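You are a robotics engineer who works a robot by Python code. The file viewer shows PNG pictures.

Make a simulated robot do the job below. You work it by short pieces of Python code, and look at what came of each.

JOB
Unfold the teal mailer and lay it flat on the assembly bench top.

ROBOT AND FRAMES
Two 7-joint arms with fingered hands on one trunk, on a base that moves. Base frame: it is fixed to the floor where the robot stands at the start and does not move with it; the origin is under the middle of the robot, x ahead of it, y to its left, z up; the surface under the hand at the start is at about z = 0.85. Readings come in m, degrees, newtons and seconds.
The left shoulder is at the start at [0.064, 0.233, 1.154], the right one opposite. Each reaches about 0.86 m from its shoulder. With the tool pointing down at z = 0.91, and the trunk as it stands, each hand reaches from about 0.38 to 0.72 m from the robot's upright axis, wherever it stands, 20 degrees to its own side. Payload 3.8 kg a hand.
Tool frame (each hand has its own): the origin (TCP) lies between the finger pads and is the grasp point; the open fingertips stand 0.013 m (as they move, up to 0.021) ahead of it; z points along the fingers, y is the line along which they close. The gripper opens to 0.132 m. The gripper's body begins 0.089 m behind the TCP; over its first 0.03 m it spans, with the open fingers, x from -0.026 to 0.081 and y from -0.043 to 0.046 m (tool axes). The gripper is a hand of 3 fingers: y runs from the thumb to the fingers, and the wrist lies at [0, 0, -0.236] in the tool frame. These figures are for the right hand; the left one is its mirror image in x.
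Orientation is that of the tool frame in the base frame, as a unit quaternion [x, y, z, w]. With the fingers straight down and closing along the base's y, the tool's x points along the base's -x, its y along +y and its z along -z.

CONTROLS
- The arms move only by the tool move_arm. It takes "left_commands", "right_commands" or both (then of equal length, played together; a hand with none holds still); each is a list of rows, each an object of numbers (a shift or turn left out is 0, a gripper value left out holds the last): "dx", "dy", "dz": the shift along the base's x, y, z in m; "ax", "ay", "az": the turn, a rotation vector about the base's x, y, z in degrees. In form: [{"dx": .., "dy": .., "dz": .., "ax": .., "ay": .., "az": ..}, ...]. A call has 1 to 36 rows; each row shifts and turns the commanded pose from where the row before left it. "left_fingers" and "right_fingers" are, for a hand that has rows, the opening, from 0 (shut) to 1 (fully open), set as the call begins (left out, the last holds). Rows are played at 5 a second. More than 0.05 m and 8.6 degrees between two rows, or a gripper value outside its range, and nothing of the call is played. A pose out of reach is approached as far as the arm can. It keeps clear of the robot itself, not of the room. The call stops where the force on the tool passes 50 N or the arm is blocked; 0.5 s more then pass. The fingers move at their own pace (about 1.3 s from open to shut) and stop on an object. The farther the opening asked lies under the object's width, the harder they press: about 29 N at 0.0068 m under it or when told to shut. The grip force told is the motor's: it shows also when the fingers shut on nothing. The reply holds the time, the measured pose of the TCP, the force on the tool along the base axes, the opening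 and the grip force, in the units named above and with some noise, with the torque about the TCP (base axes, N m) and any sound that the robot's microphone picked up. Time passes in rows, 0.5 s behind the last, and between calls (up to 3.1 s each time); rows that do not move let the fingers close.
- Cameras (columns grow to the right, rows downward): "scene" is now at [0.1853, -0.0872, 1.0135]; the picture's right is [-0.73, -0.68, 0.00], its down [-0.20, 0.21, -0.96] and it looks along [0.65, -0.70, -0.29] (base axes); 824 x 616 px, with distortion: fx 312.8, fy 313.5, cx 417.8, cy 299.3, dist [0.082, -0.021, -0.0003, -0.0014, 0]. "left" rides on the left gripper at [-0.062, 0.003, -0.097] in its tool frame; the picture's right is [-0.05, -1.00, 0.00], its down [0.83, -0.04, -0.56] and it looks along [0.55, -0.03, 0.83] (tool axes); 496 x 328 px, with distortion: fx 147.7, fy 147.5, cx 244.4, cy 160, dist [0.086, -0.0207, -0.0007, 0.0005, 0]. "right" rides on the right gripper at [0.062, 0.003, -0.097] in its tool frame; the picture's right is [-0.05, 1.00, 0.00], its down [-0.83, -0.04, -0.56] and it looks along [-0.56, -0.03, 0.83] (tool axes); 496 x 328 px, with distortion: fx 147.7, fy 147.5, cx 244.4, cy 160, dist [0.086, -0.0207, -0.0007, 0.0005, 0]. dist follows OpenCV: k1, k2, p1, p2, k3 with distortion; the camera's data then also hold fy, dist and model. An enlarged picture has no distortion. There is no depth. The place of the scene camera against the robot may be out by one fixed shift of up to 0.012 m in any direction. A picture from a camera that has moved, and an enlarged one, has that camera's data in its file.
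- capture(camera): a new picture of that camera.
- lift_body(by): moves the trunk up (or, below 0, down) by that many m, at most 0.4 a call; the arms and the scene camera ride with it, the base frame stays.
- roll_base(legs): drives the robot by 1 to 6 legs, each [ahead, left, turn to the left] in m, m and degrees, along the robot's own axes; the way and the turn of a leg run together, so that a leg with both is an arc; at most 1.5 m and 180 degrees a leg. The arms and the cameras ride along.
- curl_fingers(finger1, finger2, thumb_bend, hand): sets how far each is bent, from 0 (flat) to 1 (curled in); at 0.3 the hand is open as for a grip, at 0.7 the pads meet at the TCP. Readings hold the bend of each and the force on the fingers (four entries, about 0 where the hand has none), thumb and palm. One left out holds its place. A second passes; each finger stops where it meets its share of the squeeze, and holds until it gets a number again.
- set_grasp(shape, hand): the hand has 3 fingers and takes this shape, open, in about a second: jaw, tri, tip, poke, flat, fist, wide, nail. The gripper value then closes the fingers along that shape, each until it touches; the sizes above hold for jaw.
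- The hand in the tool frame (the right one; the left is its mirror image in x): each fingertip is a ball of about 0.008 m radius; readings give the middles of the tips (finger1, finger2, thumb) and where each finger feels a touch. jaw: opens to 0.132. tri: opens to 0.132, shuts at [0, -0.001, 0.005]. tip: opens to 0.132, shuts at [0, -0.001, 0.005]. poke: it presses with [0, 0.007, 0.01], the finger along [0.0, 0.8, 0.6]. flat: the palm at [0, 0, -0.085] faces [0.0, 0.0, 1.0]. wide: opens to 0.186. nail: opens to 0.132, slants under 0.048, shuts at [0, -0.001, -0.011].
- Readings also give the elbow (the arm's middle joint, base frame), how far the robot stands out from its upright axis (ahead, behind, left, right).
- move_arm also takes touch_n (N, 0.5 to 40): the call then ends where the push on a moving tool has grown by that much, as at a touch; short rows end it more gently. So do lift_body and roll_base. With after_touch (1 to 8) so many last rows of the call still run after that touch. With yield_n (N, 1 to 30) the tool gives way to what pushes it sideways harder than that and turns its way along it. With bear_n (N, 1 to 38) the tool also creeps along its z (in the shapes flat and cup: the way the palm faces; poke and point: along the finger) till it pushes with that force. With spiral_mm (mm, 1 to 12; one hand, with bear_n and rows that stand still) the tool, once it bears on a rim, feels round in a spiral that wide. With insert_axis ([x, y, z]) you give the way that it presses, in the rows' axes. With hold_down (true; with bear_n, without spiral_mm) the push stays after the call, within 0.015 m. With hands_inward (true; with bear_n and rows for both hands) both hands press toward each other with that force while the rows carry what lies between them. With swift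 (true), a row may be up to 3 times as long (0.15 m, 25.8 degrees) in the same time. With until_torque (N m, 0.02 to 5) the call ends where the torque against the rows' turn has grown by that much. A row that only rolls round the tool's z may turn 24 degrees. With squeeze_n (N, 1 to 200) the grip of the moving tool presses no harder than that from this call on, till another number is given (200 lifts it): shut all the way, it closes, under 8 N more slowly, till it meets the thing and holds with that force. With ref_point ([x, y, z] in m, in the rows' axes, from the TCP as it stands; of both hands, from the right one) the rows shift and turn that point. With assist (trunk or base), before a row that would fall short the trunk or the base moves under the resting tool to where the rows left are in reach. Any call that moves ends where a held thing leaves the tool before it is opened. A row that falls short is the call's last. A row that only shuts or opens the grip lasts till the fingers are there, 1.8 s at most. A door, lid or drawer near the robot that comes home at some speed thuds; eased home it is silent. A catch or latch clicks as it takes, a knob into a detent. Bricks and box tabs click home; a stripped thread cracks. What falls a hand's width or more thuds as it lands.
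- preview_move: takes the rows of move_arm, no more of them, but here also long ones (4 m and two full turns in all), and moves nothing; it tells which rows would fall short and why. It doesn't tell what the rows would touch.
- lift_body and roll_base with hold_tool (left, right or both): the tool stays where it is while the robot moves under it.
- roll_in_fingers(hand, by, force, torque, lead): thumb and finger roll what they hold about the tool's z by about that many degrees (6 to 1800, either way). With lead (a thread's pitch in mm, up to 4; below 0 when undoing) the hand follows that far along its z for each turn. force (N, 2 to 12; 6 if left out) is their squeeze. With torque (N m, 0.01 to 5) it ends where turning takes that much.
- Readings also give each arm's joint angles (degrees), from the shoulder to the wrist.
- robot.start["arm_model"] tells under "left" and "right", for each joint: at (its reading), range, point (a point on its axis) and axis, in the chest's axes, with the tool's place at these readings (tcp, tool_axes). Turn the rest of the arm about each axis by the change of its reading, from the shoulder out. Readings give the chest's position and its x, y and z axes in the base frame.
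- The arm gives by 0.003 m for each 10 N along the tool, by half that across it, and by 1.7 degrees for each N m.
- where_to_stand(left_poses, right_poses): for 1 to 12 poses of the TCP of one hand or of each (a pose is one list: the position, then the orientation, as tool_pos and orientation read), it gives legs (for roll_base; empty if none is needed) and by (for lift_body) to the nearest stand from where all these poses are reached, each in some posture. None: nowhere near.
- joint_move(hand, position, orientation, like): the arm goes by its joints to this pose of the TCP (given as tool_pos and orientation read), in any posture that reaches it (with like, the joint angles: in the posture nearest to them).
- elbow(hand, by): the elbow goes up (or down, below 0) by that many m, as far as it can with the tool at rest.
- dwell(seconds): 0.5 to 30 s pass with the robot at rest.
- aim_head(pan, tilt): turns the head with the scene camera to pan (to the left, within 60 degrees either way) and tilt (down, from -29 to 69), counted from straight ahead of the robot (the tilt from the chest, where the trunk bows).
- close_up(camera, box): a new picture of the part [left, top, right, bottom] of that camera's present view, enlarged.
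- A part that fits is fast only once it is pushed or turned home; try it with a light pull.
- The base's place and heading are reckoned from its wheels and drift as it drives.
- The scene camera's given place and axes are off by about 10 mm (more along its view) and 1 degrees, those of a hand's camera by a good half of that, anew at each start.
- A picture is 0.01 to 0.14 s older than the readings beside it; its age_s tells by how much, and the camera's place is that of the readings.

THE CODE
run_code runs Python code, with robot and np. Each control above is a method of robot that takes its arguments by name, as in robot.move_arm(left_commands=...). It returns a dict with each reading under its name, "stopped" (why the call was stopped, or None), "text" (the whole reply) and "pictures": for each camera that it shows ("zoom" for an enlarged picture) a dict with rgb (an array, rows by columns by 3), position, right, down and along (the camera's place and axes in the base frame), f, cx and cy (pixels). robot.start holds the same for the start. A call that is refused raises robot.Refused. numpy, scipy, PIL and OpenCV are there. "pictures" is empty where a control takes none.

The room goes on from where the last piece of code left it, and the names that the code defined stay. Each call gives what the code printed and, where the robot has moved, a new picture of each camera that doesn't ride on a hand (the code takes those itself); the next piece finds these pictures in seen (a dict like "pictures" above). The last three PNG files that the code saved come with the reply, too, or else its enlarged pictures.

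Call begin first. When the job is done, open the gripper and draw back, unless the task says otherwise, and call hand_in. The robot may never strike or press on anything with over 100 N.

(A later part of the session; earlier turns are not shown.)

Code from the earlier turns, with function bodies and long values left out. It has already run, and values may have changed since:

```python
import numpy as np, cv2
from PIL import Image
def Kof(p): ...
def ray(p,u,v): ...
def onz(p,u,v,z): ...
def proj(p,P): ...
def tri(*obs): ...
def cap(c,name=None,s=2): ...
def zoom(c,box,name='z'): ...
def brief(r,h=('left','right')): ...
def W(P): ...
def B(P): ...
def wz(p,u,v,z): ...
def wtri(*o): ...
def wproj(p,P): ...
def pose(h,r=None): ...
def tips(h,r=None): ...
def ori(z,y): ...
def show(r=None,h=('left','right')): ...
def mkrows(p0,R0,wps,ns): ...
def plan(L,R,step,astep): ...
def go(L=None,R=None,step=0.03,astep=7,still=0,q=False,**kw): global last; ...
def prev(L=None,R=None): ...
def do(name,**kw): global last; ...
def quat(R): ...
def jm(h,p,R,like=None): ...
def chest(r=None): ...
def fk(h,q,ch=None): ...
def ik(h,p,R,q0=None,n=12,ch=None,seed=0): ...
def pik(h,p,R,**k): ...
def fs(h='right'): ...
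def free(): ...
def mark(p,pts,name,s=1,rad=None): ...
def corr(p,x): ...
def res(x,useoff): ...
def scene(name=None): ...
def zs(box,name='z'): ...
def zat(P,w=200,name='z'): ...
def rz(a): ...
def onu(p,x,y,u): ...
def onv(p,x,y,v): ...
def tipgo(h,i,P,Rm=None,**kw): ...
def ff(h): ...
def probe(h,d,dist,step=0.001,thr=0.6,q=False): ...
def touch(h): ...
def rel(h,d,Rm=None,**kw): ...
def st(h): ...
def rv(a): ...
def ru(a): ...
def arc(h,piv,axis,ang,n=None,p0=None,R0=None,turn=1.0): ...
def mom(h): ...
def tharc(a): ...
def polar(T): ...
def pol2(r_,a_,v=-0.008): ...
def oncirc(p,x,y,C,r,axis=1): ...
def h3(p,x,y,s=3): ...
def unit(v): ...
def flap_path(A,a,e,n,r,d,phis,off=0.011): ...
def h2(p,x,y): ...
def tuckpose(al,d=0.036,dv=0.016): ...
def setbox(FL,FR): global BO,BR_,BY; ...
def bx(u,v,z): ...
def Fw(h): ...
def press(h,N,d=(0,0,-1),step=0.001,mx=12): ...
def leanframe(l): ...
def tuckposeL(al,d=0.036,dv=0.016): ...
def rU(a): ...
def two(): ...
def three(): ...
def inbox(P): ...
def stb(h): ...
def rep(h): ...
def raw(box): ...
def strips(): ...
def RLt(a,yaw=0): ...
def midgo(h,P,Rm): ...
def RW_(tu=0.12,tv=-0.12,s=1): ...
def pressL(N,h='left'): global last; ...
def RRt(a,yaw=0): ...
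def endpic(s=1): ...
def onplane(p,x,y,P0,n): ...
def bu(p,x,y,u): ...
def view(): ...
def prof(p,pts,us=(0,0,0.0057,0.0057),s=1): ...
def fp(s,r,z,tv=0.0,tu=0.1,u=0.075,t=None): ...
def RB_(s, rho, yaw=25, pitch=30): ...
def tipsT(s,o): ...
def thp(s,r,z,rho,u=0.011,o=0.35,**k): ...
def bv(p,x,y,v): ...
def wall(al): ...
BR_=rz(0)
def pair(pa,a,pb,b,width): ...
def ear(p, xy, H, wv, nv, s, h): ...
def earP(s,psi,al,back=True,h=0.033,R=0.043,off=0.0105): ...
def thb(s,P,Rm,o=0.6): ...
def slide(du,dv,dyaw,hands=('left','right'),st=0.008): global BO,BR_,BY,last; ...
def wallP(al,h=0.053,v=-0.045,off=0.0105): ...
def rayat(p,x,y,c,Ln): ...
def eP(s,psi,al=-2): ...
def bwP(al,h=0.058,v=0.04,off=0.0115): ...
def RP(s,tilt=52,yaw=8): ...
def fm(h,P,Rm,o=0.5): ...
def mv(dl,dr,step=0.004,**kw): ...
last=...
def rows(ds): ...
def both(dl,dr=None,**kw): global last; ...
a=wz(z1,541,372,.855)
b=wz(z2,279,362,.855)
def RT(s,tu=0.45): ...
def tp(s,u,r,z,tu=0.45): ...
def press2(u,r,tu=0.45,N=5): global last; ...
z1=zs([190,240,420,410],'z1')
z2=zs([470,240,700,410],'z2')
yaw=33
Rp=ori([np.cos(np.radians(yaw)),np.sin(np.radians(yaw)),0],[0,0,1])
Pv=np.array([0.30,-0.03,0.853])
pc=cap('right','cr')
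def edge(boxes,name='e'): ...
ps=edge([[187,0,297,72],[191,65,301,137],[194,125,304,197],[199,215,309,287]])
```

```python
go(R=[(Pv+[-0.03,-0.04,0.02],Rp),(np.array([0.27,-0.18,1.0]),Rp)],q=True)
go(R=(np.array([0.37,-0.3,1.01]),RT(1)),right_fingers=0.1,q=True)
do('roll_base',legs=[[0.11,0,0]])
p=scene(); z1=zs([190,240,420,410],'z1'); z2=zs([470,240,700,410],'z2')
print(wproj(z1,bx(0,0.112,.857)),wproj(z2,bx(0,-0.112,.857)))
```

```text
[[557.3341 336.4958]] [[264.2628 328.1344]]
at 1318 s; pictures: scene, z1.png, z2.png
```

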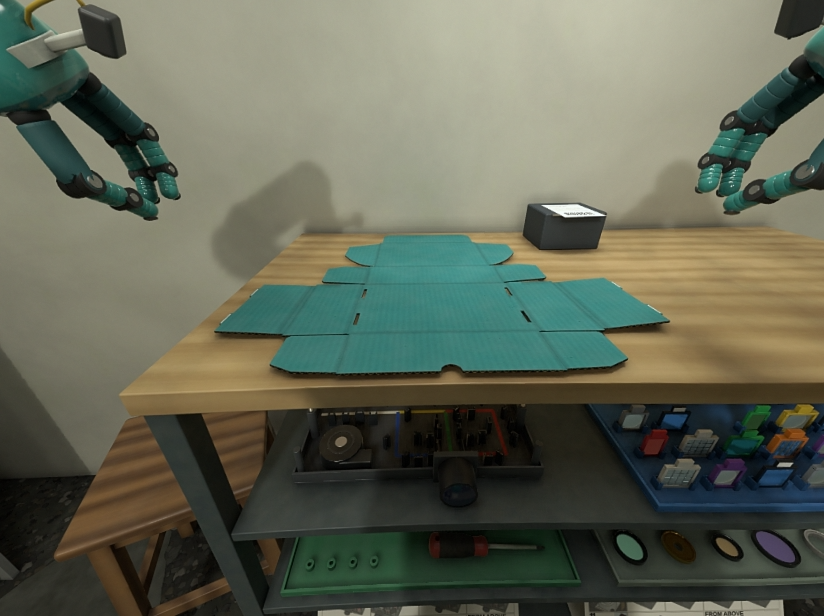

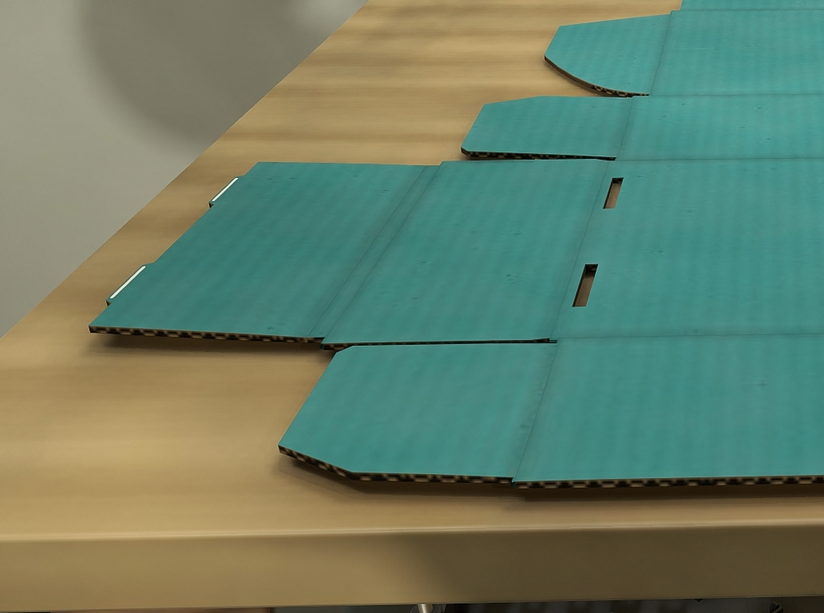

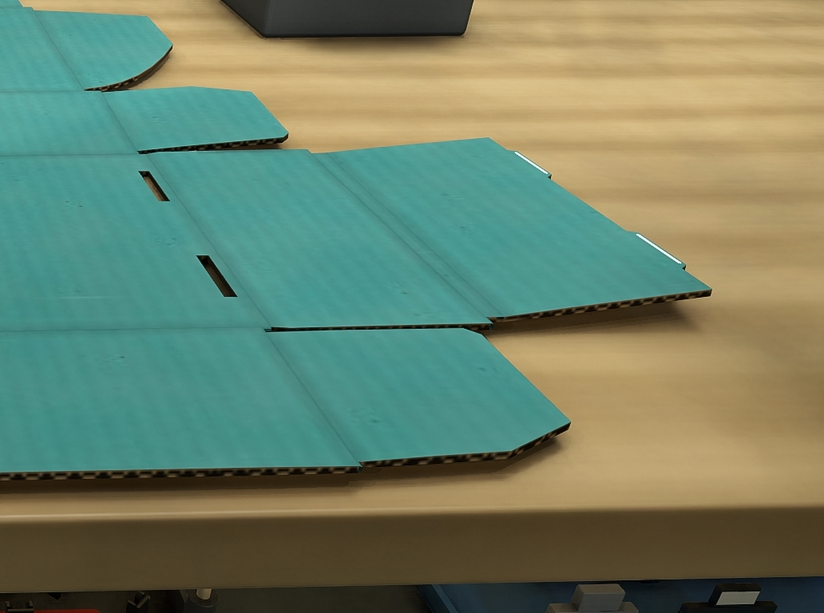

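```python
go(L=tp(-1,0.03,0.24,0.93,0.3),R=tp(1,0.03,0.24,0.93,0.3),q=True)
def press3(u,r,tu=0.3,N=5,T=8):
    global last
    go(L=tp(-1,u,r,0.89,tu),R=tp(1,u,r,0.89,tu),q=True)
    go(L=tp(-1,u,r,0.867,tu),R=tp(1,u,r,0.867,tu),step=0.004,q=True)
    for i in range(10):
        f={h:sum(ff(h)) for h in ('left','right')}
        if min(f.values())>N: break
        last=robot.move_arm(**{h+'_commands':[dict(dz=-0.0012 if f[h]<N else 0.),dict(dz=0.)] for h in f})
    do('dwell',seconds=T)
    print(u,r,inbox(tips('left'))[2],ff('left'),inbox(tips('right'))[2],ff('right'))
    c=[dict(dz=0.0007)]*20+[dict(dz=0.005)]*4
    last=robot.move_arm(left_commands=c,right_commands=c)
press3(0.025,0.24,T=25)
go(L=tp(-1,0.0,0.3,0.99),R=tp(1,0.0,0.3,0.99),q=True)
z1=zs([190,240,420,410],'z1'); z2=zs([470,240,700,410],'z2')
```

```text
0.025 0.24 [0.0254 0.2392 0.865 ] [0.  0.1 4.6] [ 0.0258 -0.2414  0.8636] [0.  0.  4.8]
at 1358 s; pictures: scene, z1.png, z2.png
```

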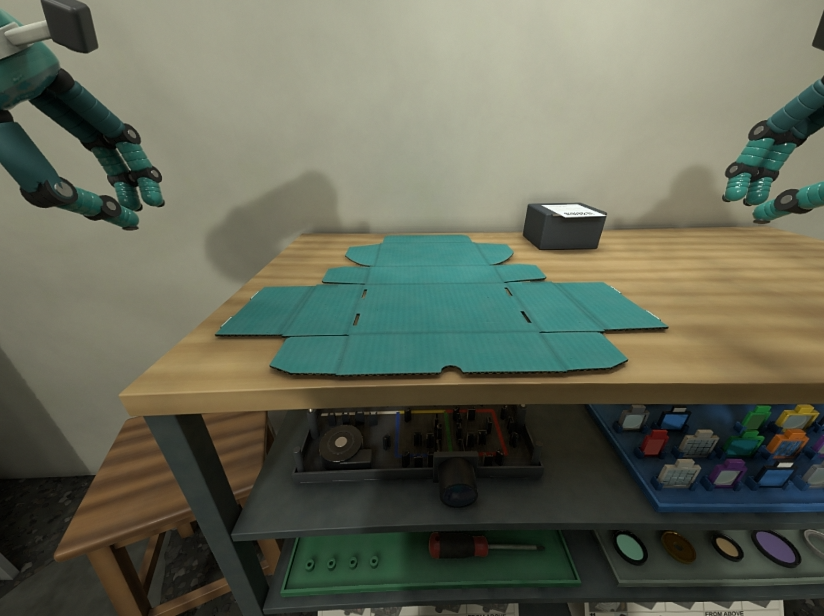

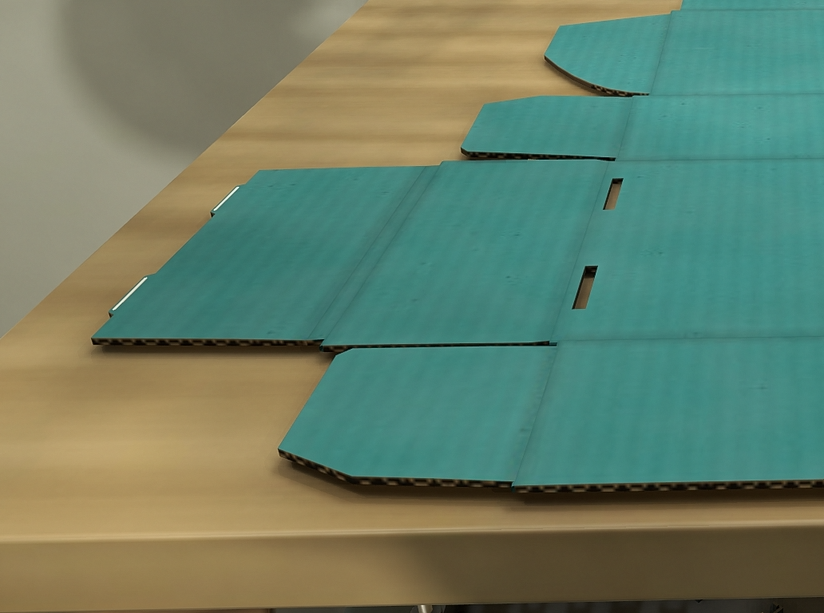

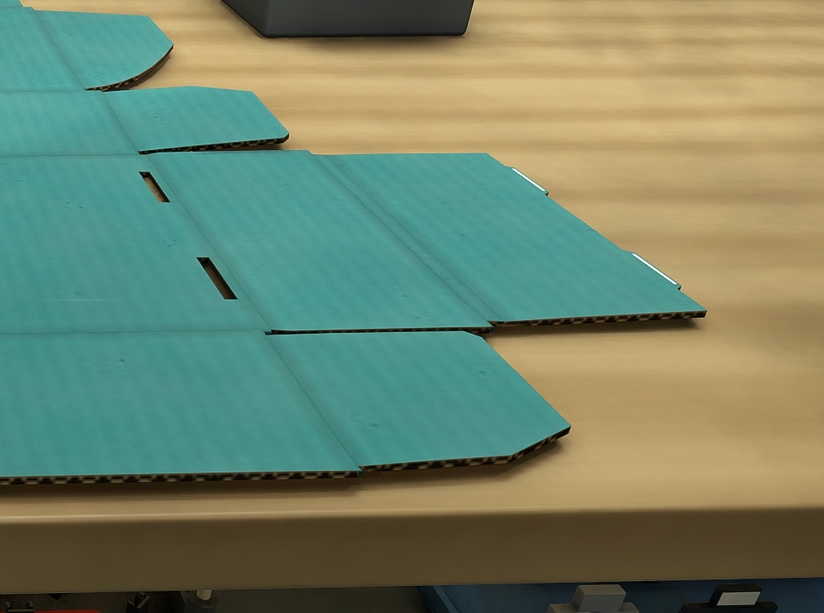

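```python
go(L=(pose('left')[0]+[-0.03,0,0.04],None),R=(pose('right')[0]+[-0.03,0,0.04],None),left_fingers=1.0,right_fingers=1.0,still=5,q=True)
do('roll_base',legs=[[-0.11,0,0]])
do('dwell',seconds=30)
go(R=[(np.array([0.27,-0.16,0.98]),Rp)],q=True)
go(R=[(Pv+[-0.02,-0.03,0.03],Rp),(Pv+[0,-0.03,0],Rp)],q=True,touch_n=6); show(h=['right'])
ps=edge([[187,0,297,72],[191,65,301,137],[194,125,304,197],[199,215,309,287]])
```

```text
t=1402.3 stop=None
 right: p=[ 0.3002 -0.0595  0.8554] z=[ 0.84  0.55 -0.  ] y=[ 0.01 -0.    1.  ] F=[-0.5 -0.6 -0.1] w=0.1323 ff=[0.0, 0.0, 0.0, 0.1, 0.1, 0.0] q=[5, 21, -28, 106, 18, -3, -1]
  # right joints allow a turn about the tool's z of: [180.0, -290.0]
at 1402 s; pictures: scene, e.png
```

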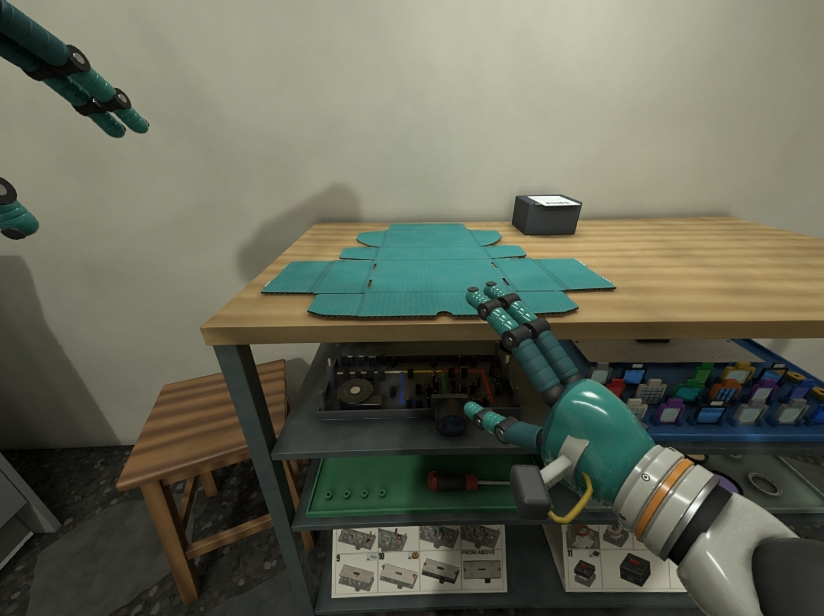

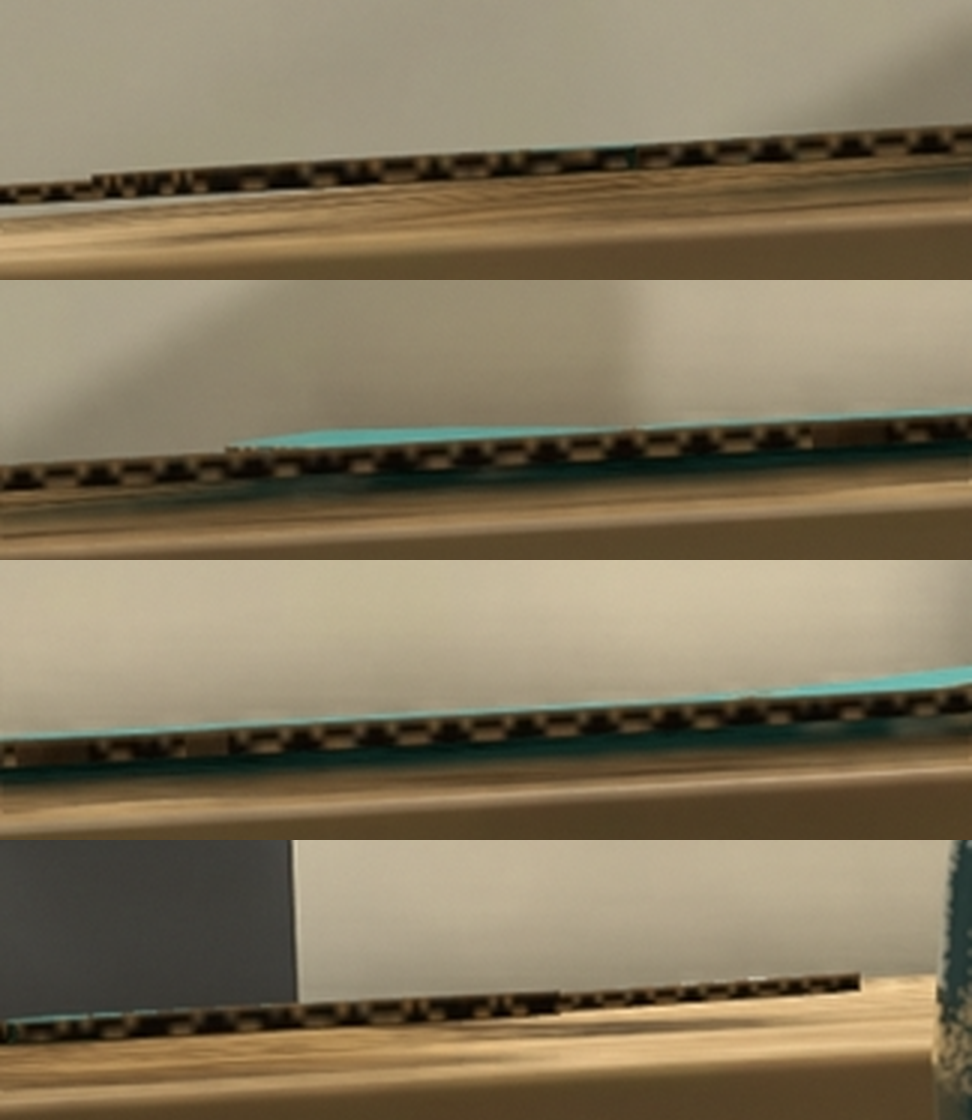

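```python
go(R=[(Pv+[-0.04,-0.06,0.02],Rp),(np.array([0.24,-0.22,0.99]),Rp),(np.array([0.27,-0.33,1.05]),RT(1))],q=True)
show(h=['left','right'])
zs([240,190,640,350],'z1');None
```

```text
t=1406.6 stop=None
 left: p=[0.3257 0.2774 1.0403] z=[ 0.41 -0.16 -0.9 ] y=[0.91 0.1  0.39] F=[-0.1  0.3 -0.3] w=0.1311 ff=[0.0, 0.0, 0.0, 0.1, 0.1, 0.1] q=[77, 85, -60, 114, 88, -68, 54]
 right: p=[ 0.2702 -0.3303  1.0498] z=[ 0.4   0.19 -0.9 ] y=[ 0.92 -0.07  0.39] F=[ 0.7  0.7 -0.3] w=0.1323 ff=[0.0, 0.1, 0.1, 0.0, 0.1, 0.1] q=[36, 81, -7, 120, 86, -85, 45]
  # right joints allow a turn about the tool's z of: [130.0, -210.0]
at 1407 s; pictures: scene, z1.png
```

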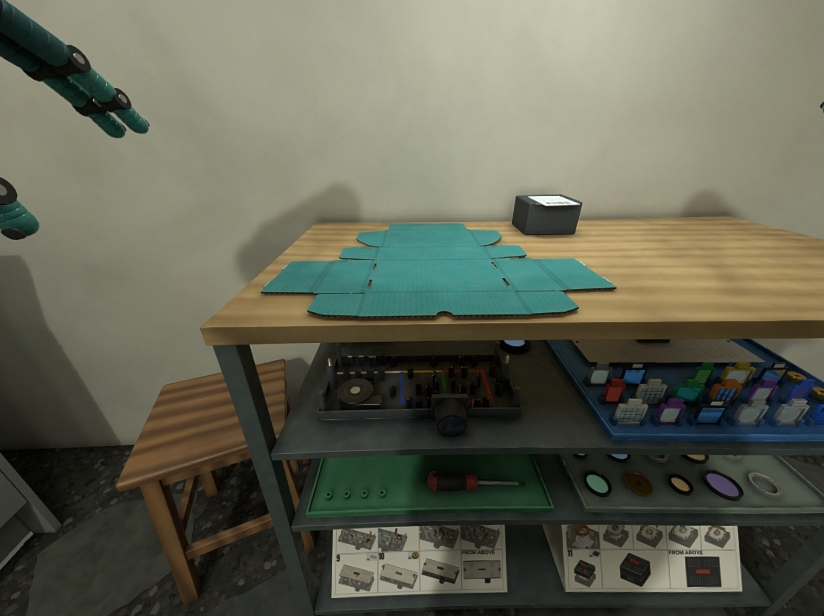

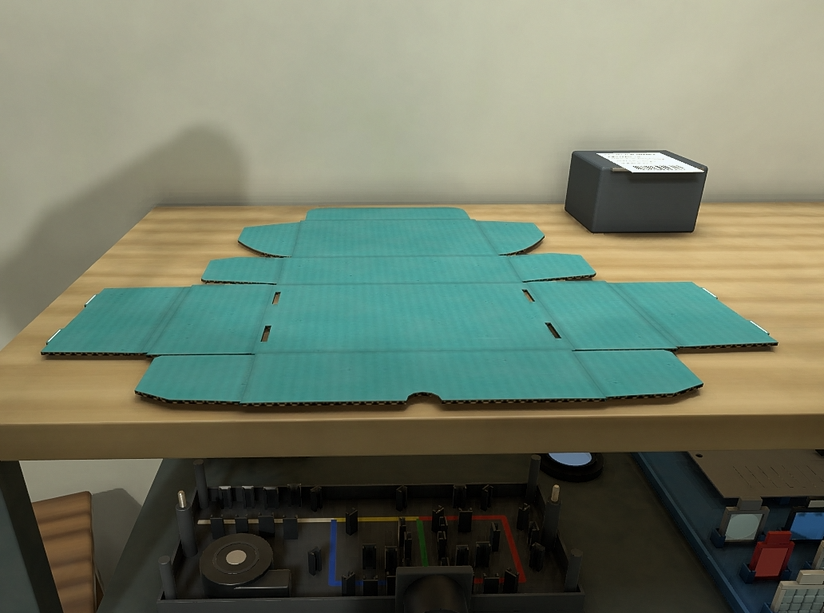

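Request:
hand_in()

```text
Handed in.
```

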